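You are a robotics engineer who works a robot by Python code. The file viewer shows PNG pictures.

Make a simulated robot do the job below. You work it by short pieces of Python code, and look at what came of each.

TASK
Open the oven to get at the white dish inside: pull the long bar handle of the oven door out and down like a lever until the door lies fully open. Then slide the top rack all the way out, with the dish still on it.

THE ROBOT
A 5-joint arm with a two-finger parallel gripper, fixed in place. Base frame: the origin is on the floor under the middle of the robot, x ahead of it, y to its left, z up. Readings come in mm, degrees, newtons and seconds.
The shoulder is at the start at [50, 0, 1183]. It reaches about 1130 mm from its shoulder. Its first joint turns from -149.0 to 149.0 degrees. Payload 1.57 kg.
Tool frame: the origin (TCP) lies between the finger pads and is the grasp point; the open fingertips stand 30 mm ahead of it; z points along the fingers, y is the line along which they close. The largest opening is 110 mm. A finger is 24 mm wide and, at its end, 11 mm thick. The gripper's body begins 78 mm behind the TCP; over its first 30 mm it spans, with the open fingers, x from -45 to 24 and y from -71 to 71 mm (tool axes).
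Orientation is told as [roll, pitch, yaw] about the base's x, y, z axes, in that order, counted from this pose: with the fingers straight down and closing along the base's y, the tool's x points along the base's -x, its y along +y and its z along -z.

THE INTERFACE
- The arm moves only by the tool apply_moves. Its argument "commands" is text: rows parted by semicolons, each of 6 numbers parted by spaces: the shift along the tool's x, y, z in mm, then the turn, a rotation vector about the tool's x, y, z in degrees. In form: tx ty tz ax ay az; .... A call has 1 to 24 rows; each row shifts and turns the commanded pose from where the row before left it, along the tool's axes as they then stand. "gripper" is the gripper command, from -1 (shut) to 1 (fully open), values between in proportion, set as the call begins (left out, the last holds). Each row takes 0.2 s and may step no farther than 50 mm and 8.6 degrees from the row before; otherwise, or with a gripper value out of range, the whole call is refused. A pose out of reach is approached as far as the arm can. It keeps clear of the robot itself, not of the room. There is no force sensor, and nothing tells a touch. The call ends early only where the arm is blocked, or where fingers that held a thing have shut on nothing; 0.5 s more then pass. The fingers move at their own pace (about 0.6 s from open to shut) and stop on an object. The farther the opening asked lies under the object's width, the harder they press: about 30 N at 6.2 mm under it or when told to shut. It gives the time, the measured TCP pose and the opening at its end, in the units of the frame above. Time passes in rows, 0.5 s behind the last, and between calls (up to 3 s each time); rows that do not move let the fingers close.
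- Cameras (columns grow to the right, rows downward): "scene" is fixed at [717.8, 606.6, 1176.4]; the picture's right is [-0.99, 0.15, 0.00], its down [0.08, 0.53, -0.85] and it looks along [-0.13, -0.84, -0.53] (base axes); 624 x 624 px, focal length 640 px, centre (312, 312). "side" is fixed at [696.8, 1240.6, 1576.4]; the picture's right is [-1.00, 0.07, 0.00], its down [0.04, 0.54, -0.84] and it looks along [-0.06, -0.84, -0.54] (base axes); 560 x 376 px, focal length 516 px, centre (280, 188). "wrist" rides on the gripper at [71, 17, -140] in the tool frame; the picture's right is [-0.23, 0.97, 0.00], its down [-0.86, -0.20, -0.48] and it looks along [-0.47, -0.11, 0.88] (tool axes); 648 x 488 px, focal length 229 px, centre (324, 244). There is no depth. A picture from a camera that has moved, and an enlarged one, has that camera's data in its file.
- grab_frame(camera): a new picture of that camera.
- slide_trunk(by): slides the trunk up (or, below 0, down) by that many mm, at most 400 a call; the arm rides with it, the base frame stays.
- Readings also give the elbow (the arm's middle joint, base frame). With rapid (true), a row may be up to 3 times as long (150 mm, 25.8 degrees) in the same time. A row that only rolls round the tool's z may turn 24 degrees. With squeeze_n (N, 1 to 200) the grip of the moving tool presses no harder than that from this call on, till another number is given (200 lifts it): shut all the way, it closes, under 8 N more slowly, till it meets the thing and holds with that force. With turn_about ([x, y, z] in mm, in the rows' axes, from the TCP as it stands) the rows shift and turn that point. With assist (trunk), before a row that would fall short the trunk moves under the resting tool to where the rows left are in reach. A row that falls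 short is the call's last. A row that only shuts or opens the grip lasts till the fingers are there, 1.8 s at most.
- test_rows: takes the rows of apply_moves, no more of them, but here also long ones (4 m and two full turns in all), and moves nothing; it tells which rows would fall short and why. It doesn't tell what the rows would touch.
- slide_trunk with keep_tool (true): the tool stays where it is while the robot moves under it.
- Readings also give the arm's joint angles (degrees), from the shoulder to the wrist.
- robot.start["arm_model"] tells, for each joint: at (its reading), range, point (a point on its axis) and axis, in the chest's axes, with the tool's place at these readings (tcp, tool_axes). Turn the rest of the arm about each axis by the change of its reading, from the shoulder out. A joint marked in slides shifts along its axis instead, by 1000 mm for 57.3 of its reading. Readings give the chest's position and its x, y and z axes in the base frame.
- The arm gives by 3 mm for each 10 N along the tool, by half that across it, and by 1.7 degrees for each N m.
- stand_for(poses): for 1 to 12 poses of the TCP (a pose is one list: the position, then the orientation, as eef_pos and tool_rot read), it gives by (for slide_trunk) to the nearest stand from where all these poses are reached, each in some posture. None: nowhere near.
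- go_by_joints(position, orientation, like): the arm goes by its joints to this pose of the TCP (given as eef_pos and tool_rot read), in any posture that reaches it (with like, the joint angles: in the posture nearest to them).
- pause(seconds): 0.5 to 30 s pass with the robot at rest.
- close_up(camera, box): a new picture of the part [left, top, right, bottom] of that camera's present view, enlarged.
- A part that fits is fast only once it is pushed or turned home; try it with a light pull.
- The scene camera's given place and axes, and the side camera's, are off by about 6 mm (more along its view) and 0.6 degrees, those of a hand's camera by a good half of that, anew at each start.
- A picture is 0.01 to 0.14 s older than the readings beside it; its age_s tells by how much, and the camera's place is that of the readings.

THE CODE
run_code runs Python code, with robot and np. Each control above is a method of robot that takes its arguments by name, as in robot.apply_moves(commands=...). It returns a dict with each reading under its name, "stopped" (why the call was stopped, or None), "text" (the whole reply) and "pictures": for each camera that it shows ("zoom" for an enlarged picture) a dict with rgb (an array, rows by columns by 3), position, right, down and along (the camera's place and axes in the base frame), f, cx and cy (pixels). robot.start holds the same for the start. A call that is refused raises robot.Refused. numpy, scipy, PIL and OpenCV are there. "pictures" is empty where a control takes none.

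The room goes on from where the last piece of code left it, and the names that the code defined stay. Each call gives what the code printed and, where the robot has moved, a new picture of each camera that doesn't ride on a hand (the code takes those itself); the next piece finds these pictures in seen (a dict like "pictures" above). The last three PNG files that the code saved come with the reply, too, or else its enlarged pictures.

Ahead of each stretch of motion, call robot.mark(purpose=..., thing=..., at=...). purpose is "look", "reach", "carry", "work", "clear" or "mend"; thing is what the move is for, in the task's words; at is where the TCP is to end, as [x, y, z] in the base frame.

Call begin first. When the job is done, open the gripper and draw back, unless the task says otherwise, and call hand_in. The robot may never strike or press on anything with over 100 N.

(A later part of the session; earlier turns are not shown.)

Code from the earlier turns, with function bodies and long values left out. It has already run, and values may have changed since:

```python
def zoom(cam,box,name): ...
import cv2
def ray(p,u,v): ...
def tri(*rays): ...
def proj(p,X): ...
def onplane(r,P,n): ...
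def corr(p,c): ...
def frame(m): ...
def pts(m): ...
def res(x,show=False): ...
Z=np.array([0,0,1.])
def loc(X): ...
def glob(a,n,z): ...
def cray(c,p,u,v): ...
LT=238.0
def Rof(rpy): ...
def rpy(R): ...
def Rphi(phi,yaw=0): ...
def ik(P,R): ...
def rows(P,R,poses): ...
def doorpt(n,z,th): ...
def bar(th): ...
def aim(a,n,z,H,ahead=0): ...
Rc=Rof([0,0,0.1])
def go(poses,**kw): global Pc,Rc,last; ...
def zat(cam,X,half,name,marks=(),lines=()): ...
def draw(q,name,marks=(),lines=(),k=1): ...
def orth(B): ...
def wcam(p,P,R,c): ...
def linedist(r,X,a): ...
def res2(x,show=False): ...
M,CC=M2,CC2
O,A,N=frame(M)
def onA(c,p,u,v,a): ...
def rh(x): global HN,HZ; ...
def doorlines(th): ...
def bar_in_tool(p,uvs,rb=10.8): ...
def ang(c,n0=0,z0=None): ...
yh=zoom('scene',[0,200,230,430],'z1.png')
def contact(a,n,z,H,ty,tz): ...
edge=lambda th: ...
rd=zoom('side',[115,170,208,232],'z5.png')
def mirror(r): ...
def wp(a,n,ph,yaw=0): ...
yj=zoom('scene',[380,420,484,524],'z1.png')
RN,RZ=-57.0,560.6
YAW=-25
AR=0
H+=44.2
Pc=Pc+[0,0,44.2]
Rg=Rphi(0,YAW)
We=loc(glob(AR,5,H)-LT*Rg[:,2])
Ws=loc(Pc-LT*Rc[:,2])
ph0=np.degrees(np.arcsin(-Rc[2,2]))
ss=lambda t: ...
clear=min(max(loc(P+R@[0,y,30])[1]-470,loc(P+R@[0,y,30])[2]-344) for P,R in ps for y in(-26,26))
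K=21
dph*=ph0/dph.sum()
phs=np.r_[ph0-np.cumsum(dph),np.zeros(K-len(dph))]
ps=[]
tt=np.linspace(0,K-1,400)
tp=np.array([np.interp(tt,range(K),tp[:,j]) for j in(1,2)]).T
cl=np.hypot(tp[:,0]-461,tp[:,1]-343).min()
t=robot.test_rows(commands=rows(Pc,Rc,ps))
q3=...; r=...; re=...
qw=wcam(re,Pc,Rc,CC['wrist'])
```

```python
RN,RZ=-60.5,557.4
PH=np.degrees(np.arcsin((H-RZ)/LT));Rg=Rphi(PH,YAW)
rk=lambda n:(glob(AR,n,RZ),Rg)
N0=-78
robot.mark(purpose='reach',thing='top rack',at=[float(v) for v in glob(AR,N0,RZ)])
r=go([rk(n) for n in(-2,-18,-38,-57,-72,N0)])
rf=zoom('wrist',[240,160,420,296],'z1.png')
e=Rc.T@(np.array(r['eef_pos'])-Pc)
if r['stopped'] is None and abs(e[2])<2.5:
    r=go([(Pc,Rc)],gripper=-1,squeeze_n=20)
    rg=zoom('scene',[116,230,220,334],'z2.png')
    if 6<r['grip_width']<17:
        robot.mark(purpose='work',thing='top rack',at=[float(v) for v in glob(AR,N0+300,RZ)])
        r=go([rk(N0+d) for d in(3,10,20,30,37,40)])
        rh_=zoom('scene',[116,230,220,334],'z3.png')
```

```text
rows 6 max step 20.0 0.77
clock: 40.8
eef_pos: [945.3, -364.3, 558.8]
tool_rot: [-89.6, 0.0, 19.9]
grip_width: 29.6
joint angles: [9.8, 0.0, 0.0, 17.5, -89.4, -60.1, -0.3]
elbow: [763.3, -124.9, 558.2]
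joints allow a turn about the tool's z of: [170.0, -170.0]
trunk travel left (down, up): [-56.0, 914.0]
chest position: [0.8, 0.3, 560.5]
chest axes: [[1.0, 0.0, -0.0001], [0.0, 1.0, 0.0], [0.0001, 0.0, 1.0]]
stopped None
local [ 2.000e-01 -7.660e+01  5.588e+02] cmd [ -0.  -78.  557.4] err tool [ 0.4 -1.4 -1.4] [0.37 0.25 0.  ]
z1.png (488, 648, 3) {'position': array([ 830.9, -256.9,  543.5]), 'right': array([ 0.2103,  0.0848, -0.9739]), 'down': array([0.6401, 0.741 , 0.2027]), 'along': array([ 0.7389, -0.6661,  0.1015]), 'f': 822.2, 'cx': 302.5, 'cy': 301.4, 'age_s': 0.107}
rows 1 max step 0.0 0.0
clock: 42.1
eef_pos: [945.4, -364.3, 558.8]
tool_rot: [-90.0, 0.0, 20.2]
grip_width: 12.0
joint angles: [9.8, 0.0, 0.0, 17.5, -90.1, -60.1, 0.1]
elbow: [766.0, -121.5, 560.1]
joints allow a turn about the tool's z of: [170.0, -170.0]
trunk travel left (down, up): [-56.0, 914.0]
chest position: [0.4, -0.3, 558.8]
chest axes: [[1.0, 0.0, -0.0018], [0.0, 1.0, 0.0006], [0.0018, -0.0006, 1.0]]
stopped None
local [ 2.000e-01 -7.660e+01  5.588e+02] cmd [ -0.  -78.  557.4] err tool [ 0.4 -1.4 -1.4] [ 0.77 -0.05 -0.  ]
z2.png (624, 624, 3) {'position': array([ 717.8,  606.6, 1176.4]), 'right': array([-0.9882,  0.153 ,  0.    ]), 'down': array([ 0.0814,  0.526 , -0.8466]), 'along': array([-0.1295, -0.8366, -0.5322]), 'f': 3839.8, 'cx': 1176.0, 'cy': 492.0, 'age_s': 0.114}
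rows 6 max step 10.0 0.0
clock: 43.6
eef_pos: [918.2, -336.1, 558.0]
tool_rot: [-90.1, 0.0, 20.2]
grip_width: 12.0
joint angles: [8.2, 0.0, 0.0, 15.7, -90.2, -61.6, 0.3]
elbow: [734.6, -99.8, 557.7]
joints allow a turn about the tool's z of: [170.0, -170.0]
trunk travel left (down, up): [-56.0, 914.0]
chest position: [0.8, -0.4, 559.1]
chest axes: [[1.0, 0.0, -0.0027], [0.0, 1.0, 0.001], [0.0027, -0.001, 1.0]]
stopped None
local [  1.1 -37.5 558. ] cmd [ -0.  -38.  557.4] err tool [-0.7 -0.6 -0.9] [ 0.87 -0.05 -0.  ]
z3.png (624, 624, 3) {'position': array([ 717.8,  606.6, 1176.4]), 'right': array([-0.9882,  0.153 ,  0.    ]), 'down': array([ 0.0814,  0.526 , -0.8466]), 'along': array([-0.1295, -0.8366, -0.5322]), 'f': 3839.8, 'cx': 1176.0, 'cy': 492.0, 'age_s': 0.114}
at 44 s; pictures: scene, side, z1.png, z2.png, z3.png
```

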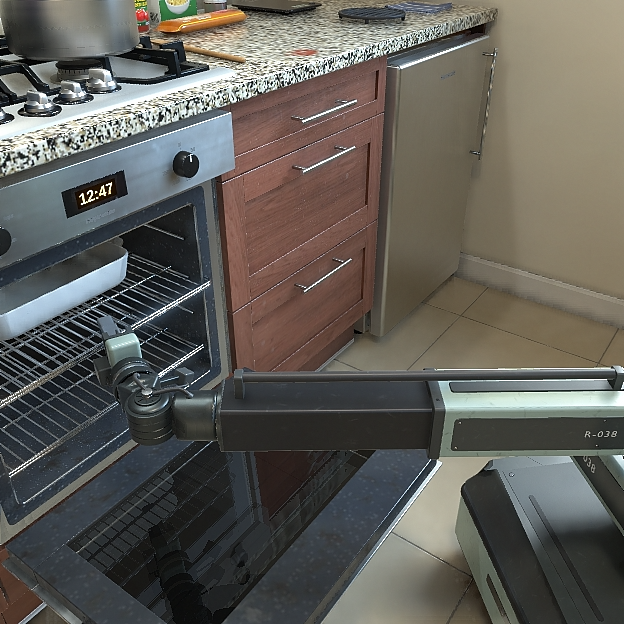

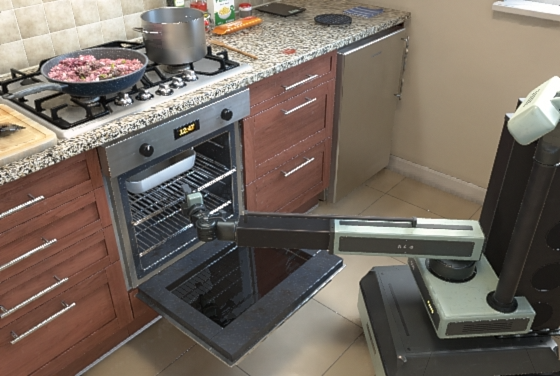

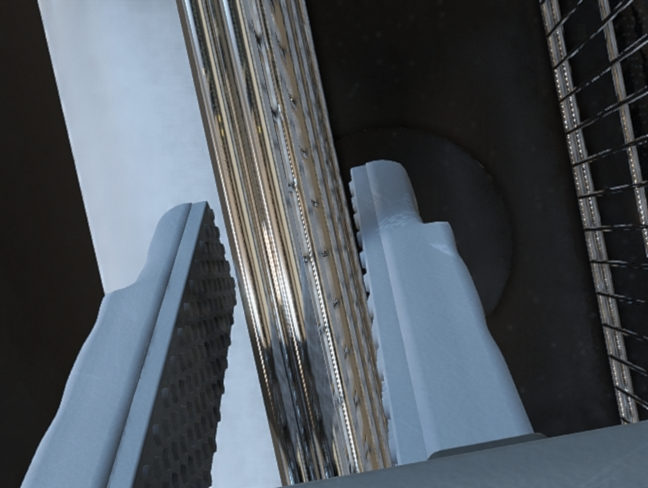

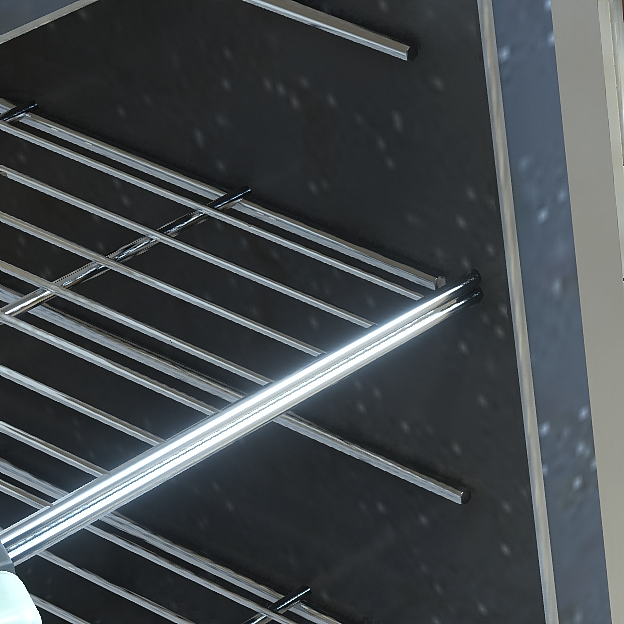

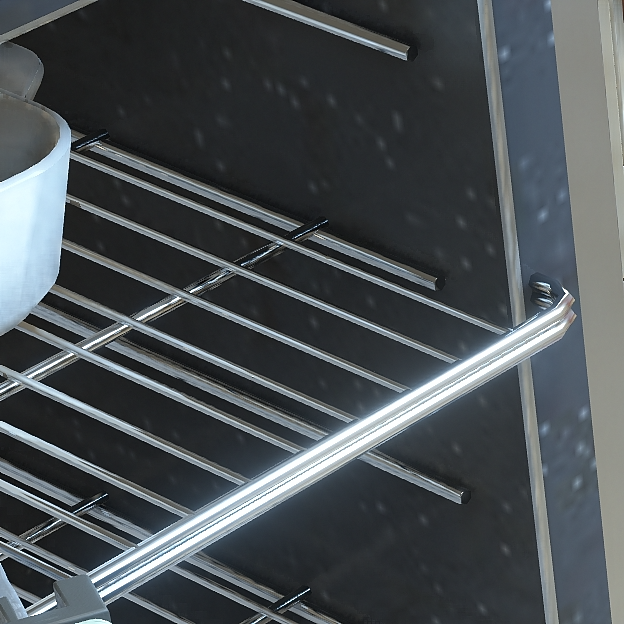

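```python
Pg=glob(AR,N0,RZ)
qw=wcam(rf,Pg,Rg,CC['wrist'])
for uv in[(177,0),(229,240),(281,483)]:
    X=onplane(ray(qw,*uv),glob(0,RN,0),N);print(uv,loc(X).round(1),(Rg.T@(X-Pg)).round(1))
for uv in[(207,202),(351,168)]:
    print('tips',(Rg.T@(onplane(ray(qw,*uv),Pg+11.5*Rg[:,0],Rg[:,0])-Pg)).round(1))
ri=zoom('wrist',[240,160,420,296],'z1.png')
print('cross wire',onA('scene',rg,247,191,-223),onA('scene',rh_,325,222,-223))
for p in (re,rf,ri): print(p['position'],p['along'])
```

```text
(177, 0) [-52.5 -60.5 563. ] [55.  -5.7  6.3]
(229, 240) [-12.4 -60.5 563. ] [ 18.6  -5.5 -10.7]
(281, 483) [ 29.6 -60.5 563.2] [-19.4  -5.4 -28.4]
tips [ 11.5 -15.5  29.2]
tips [11.5 16.1 30.7]
z1.png (488, 648, 3) {'position': array([ 803. , -230.8,  541.3]), 'right': array([ 0.2153,  0.0758, -0.9736]), 'down': array([0.6375, 0.7443, 0.1989]), 'along': array([ 0.7398, -0.6635,  0.112 ]), 'f': 822.2, 'cx': 302.5, 'cy': 301.4, 'age_s': 0.124}
cross wire [-223.         -165.46928844  561.67920873] [-223.        -127.3505669  561.8174192]
[ 769.1 -198.8  544. ] [ 0.7394 -0.6638  0.1123]
[ 830.9 -256.9  543.5] [ 0.7389 -0.6661  0.1015]
[ 803.  -230.8  541.3] [ 0.7398 -0.6635  0.112 ]
at 44 s; pictures: z1.png
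```

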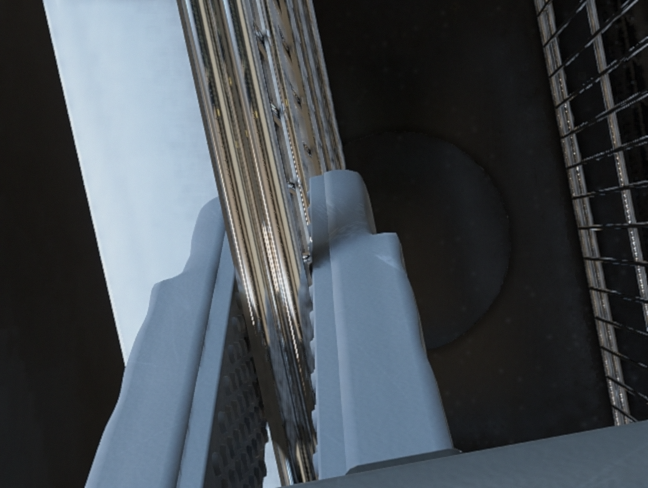

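```python
RZ=556.9;PH=np.degrees(np.arcsin((H-RZ)/LT));Rg=Rphi(PH,YAW)
r=go([rk(N0+d) for d in(44,53,66,81,96,111,126,141,156,171,185,195,200)])
q3=zat('scene',glob(-223,-57+200,564),52,'z1.png',[glob(-223,-165.4+200,561.7)])
ri=zoom('wrist',[240,160,420,296],'z2.png')
```

```text
rows 13 max step 15.0 0.12
clock: 46.7
eef_pos: [805.6, -223.4, 557.9]
tool_rot: [-90.1, 0.0, 20.3]
grip_width: 12.1
joint angles: [0.0, 0.0, 0.0, 8.7, -90.2, -69.7, 0.3]
elbow: [623.2, -0.0, 558.7]
joints allow a turn about the tool's z of: [170.0, -170.0]
trunk travel left (down, up): [-56.0, 914.0]
chest position: [1.7, 0.0, 560.3]
chest axes: [[1.0, 0.0, -0.003], [0.0, 1.0, 0.0007], [0.003, -0.0007, 1.0]]
stopped None
local [  1.6 121.9 557.9] cmd [  0.  122.  556.9] err tool [-1.5 -1.  -0.5] [ 0.99 -0.15 -0.  ]
z2.png (488, 648, 3) {'position': array([ 690.3, -116.4,  541.7]), 'right': array([ 0.2146,  0.0779, -0.9736]), 'down': array([0.6368, 0.7447, 0.2   ]), 'along': array([ 0.7406, -0.6629,  0.1103]), 'f': 822.2, 'cx': 302.5, 'cy': 301.4, 'age_s': 0.122}
at 47 s; pictures: scene, side, z1.png, z2.png
```

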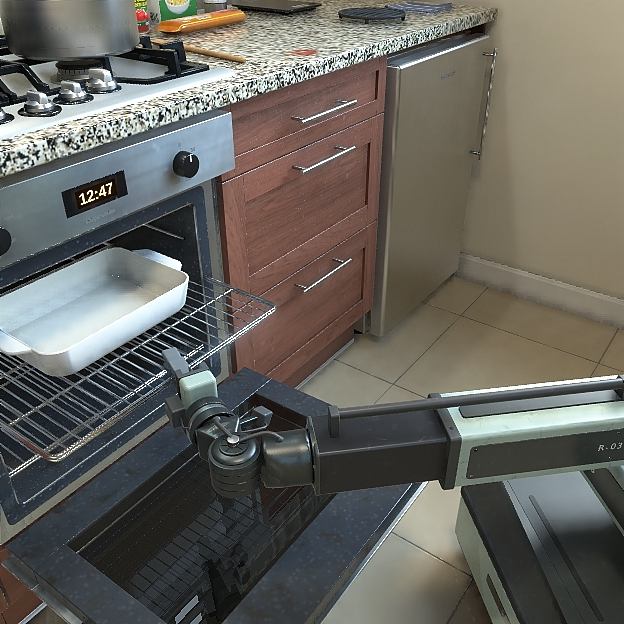

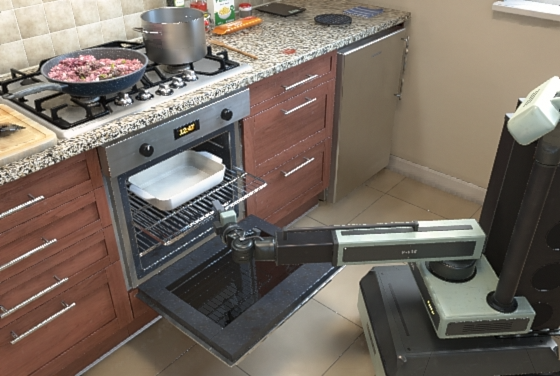

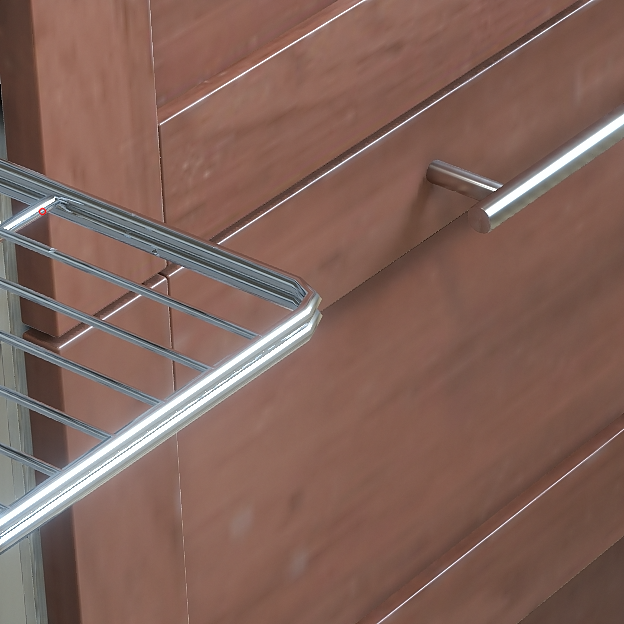

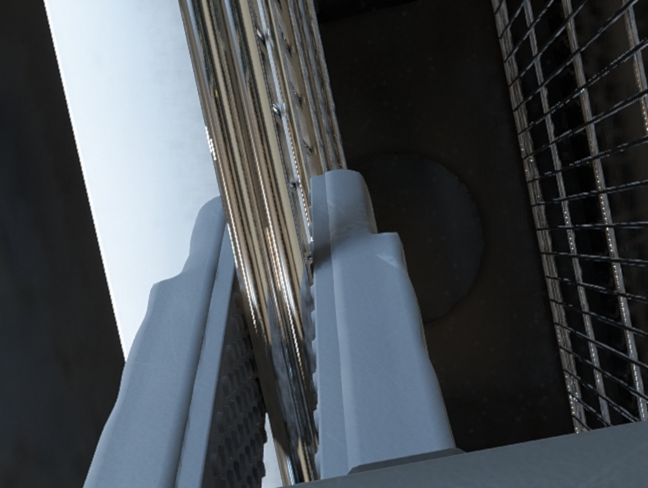

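```python
def rack_out(lo,hi):
    # brightest line of the front wire, in the scene picture
    p=robot.close_up(camera='scene',box=[150,250,400,500])['pictures']['zoom'];q=corr(p,CC['scene'])
    g=cv2.GaussianBlur(p['rgb'].astype(np.float32).min(2),(0,0),1.5)
    ds=np.arange(lo,hi,0.5);sc=[]
    for d in ds:
        uv=np.array([proj(q,glob(a,-56.2+d,560.6)) for a in np.linspace(-205,-70,40)],np.float32)
        sc.append(cv2.remap(g,uv[None,:,0]-.5,uv[None,:,1]-.5,cv2.INTER_LINEAR).mean())
    sc=np.array(sc);w_=np.clip(sc-(sc.max()+np.median(sc))/2,0,None)
    return float((ds*w_).sum()/w_.sum())
D=200;b0=rack_out(170,230);print('rack',b0)
lag0=D-b0
while D<330:
    r=go([rk(N0+D+d) for d in(8,18,27,32)]);D+=32
    b=rack_out(D-60,D+25);lag=D-b-lag0
    print('== commanded',D,'rack',round(b,1),'lag',round(lag,1))
    if r['stopped'] or abs(lag)>3 or loc(r['eef_pos'])[1]<N0+D-3: break
q3=zat('scene',glob(-50,-57+D,564),110,'z1.png')
ri=zoom('wrist',[240,160,420,296],'z2.png')
```

```text
rack 198.12197857246332
rows 4 max step 10.0 0.0
clock: 50.6
eef_pos: [783.3, -200.8, 558.7]
tool_rot: [-90.1, -0.1, 20.2]
grip_width: 12.5
joint angles: [-2.0, 0.0, 0.0, 7.4, -90.2, -71.9, 0.3]
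elbow: [597.5, 17.2, 557.8]
joints allow a turn about the tool's z of: [170.0, -170.0]
trunk travel left (down, up): [-56.0, 914.0]
chest position: [1.6, 0.0, 560.2]
chest axes: [[1.0, 0.0, -0.003], [0.0, 1.0, 0.0007], [0.003, -0.0007, 1.0]]
stopped None
local [  1.8 153.6 558.7] cmd [ -0.  154.  556.9] err tool [-1.8 -1.8 -0.4] [ 0.99 -0.05  0.1 ]
== commanded 232 rack 230.3 lag -0.2
rows 4 max step 10.0 0.0
clock: 51.9
eef_pos: [762.7, -182.2, 558.3]
tool_rot: [-90.0, 0.0, 20.2]
grip_width: 12.5
joint angles: [-3.9, 0.0, 0.0, 6.3, -90.2, -73.8, 0.2]
elbow: [576.6, 32.8, 561.3]
joints allow a turn about the tool's z of: [170.0, -170.0]
trunk travel left (down, up): [-56.0, 914.0]
chest position: [1.7, 0.0, 560.3]
chest axes: [[1.0, 0.0, -0.003], [0.0, 1.0, 0.0008], [0.003, -0.0008, 1.0]]
stopped None
local [5.000e-01 1.813e+02 5.583e+02] cmd [ -0.  186.  556.9] err tool [-2.4 -1.5  4. ] [ 0.89 -0.05 -0.  ]
== commanded 264 rack 259.1 lag 3.0
z2.png (488, 648, 3) {'position': array([646.8, -73.4, 540.9]), 'right': array([ 0.2141,  0.0776, -0.9738]), 'down': array([0.6385, 0.7433, 0.1996]), 'along': array([ 0.7391, -0.6646,  0.1096]), 'f': 822.2, 'cx': 302.5, 'cy': 301.4, 'age_s': 0.129}
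at 53 s; pictures: scene, side, z1.png, z2.png
```

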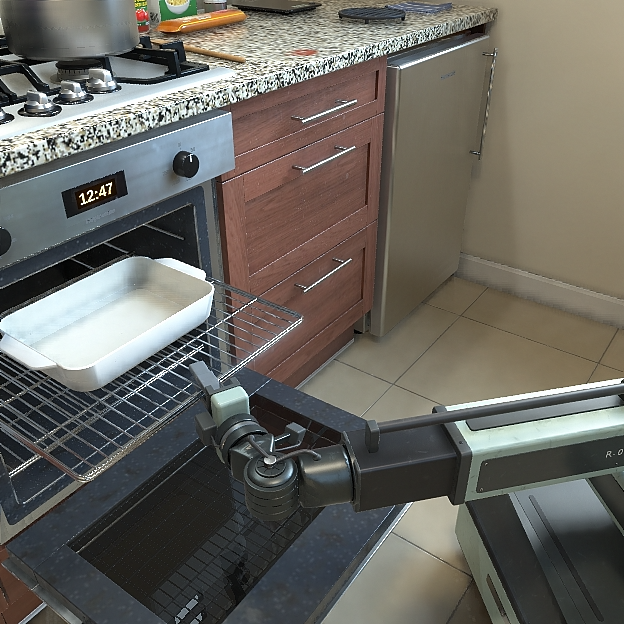

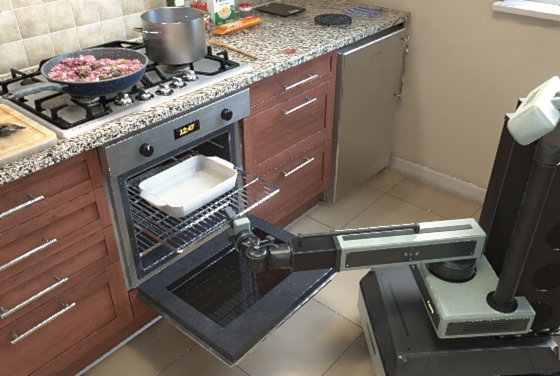

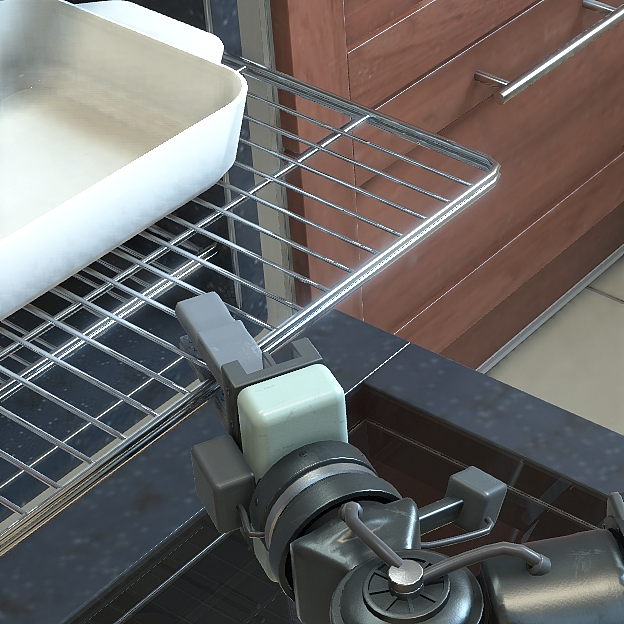

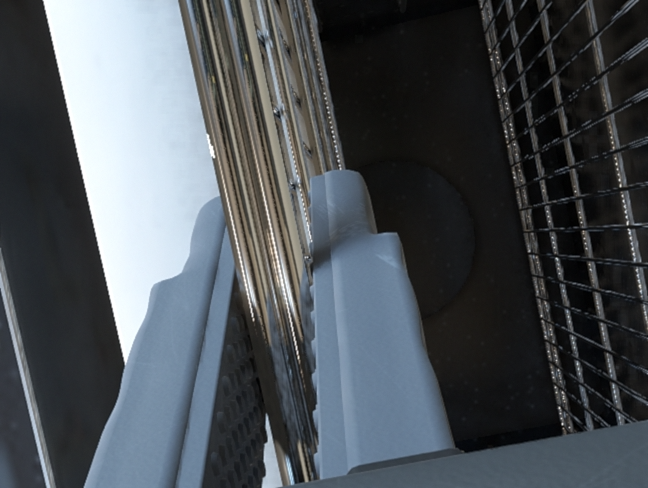

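```python
r=go([rk(N0+D+d) for d in(2.5,5)]);D+=5
print('rack',rack_out(D-60,D+25))
```

```text
rows 2 max step 2.5 0.0
clock: 55.5
eef_pos: [760.7, -179.7, 558.5]
tool_rot: [-90.0, -0.1, 19.9]
grip_width: 12.6
joint angles: [-4.1, 0.0, 0.0, 6.3, -90.3, -74.2, 0.3]
elbow: [578.9, 36.6, 559.9]
joints allow a turn about the tool's z of: [170.0, -170.0]
trunk travel left (down, up): [-56.0, 914.0]
chest position: [1.9, -0.2, 560.3]
chest axes: [[1.0, 0.0, -0.0033], [0.0, 1.0, 0.0011], [0.0033, -0.0011, 1.0]]
stopped None
local [  0.9 184.5 558.5] cmd [ -0.  191.  556.9] err tool [-3.5 -1.7  5.5] [0.89 0.25 0.1 ]
rack 259.10209682729527
at 56 s; pictures: scene, side, 143_zoom.png
```

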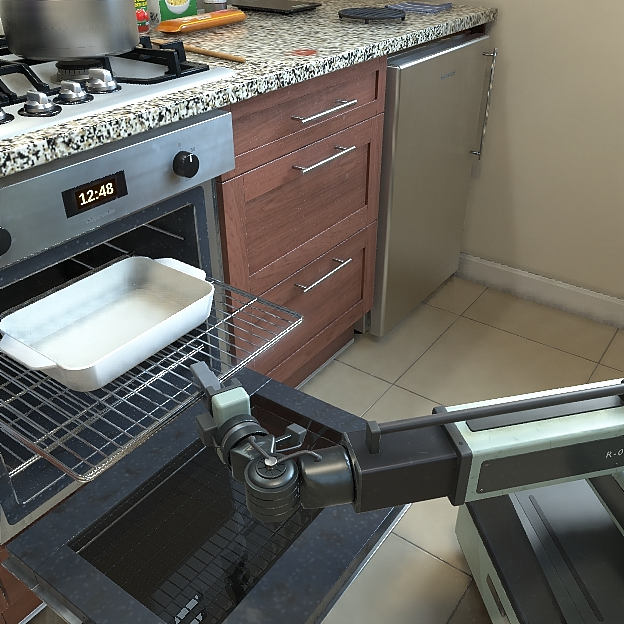

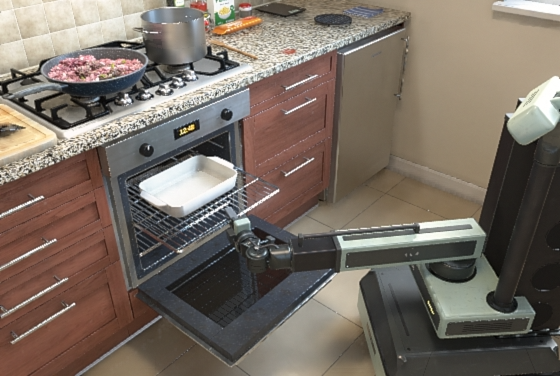

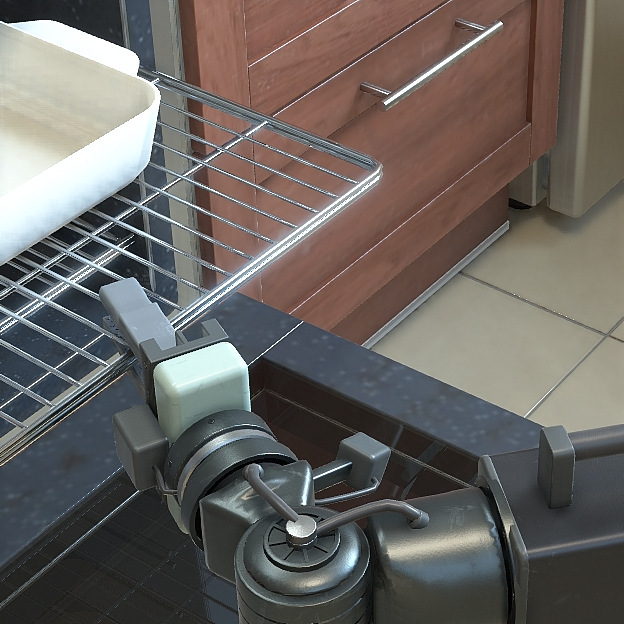

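```python
Pe=Pc-150*Rc[:,2]*[1,1,0]
robot.mark(purpose='clear',thing='top rack',at=[float(v) for v in Pe])
r=go([(Pc,Rc)],gripper=1,squeeze_n=200)
if r['grip_width']>40:
    P0=Pc.copy()
    r=go([(P0+(Pe-P0)*t,Rc) for t in(.05,.18,.38,.6,.8,.94,1)])
print('rack',rack_out(230,290))
yk=zoom('scene',[380,420,484,524],'z1.png')
print('door picture change',np.abs(yk['rgb'].astype(float)-yj['rgb']).mean())
yl=zoom('scene',[0,120,400,520],'z2.png')
ym=zoom('side',[60,90,400,376],'z3.png')
```

```text
rows 1 max step 0.0 0.0
clock: 57.1
eef_pos: [755.2, -173.5, 557.6]
tool_rot: [-89.3, -0.1, 20.0]
grip_width: 110.1
joint angles: [-4.6, 0.0, 0.0, 6.0, -89.2, -74.6, -0.1]
elbow: [570.5, 38.8, 561.1]
joints allow a turn about the tool's z of: [170.0, -170.0]
trunk travel left (down, up): [-56.0, 914.0]
chest position: [0.6, 0.4, 560.7]
chest axes: [[1.0, 0.0, -0.0001], [0.0, 1.0, 0.0], [0.0001, 0.0, 1.0]]
stopped None
local [  1.4 192.8 557.6] cmd [ -0.  191.  556.9] err tool [-0.5 -0.7 -2.2] [0.19 0.15 0.1 ]
rows 7 max step 33.0 0.0
clock: 58.9
eef_pos: [703.2, -33.4, 556.8]
tool_rot: [-89.4, -0.1, 20.0]
grip_width: 110.1
joint angles: [-18.4, 0.0, 0.0, 4.7, -89.3, -88.4, 0.1]
elbow: [529.3, 158.5, 563.1]
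joints allow a turn about the tool's z of: [170.0, -170.0]
trunk travel left (down, up): [-56.0, 914.0]
chest position: [0.6, 0.4, 560.6]
chest axes: [[1.0, 0.0, -0.0001], [0.0, 1.0, 0.0], [0.0001, 0.0, 1.0]]
stopped None
local [ 64.  328.4 556.8] cmd [ 63.4 326.9 556.9] err tool [ 0.   0.1 -1.6] [0.29 0.15 0.1 ]
rack 259.10313863800565
z1.png (624, 624, 3) {'position': array([ 717.8,  606.6, 1176.4]), 'right': array([-0.9882,  0.153 ,  0.    ]), 'down': array([ 0.0814,  0.526 , -0.8466]), 'along': array([-0.1295, -0.8366, -0.5322]), 'f': 3839.8, 'cx': -408.0, 'cy': -648.0, 'age_s': 0.116}
door picture change 31.885295960716633
z2.png (624, 624, 3) {'position': array([ 717.8,  606.6, 1176.4]), 'right': array([-0.9882,  0.153 ,  0.    ]), 'down': array([ 0.0814,  0.526 , -0.8466]), 'along': array([-0.1295, -0.8366, -0.5322]), 'f': 998.4, 'cx': 486.7, 'cy': 299.5, 'age_s': 0.116}
z3.png (376, 560, 3) {'position': array([ 696.8, 1240.6, 1576.4]), 'right': array([-0.9975,  0.0702,  0.    ]), 'down': array([ 0.0379,  0.539 , -0.8414]), 'along': array([-0.059 , -0.8393, -0.5404]), 'f': 679.1, 'cx': 345.7, 'cy': 128.8, 'age_s': 0.121}
at 59 s; pictures: scene, side, z1.png, z2.png, z3.png
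```

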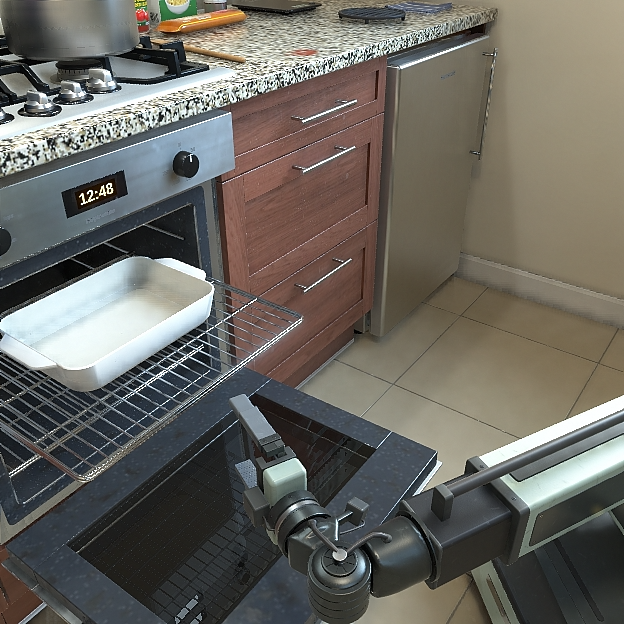

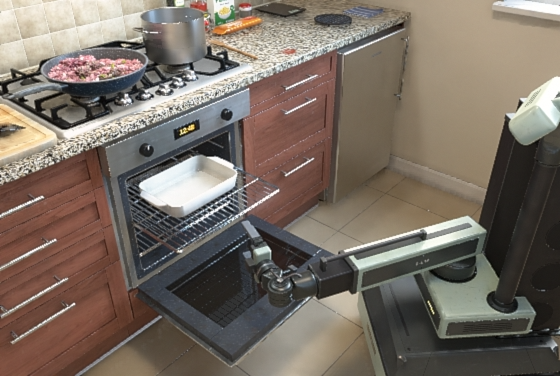

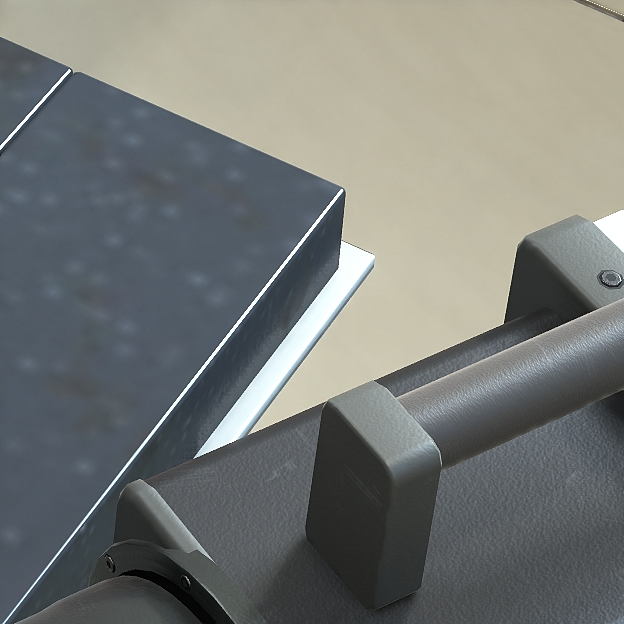

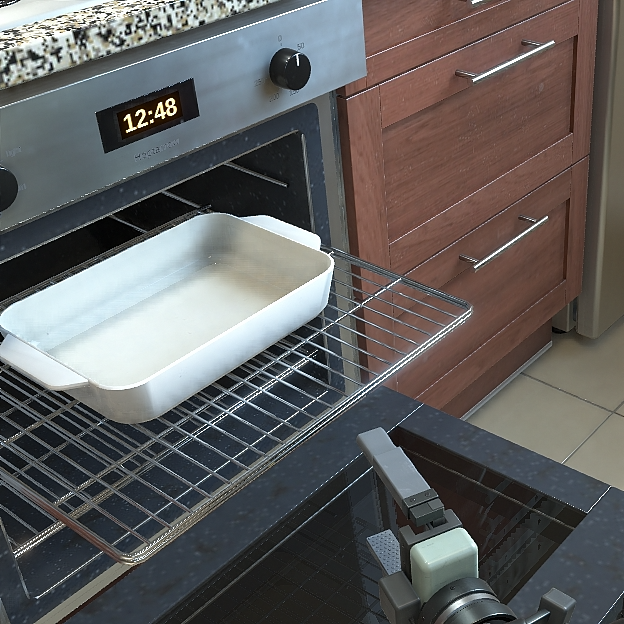

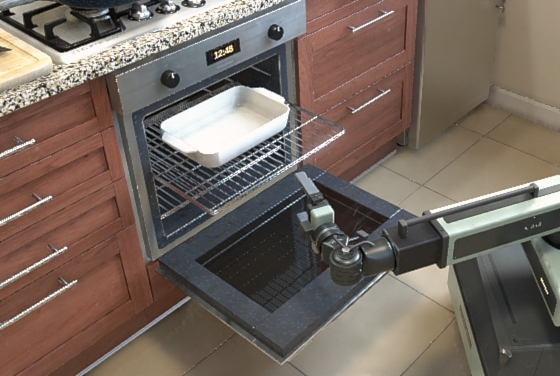

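Request:
hand_in()

```text
Handed in.
```

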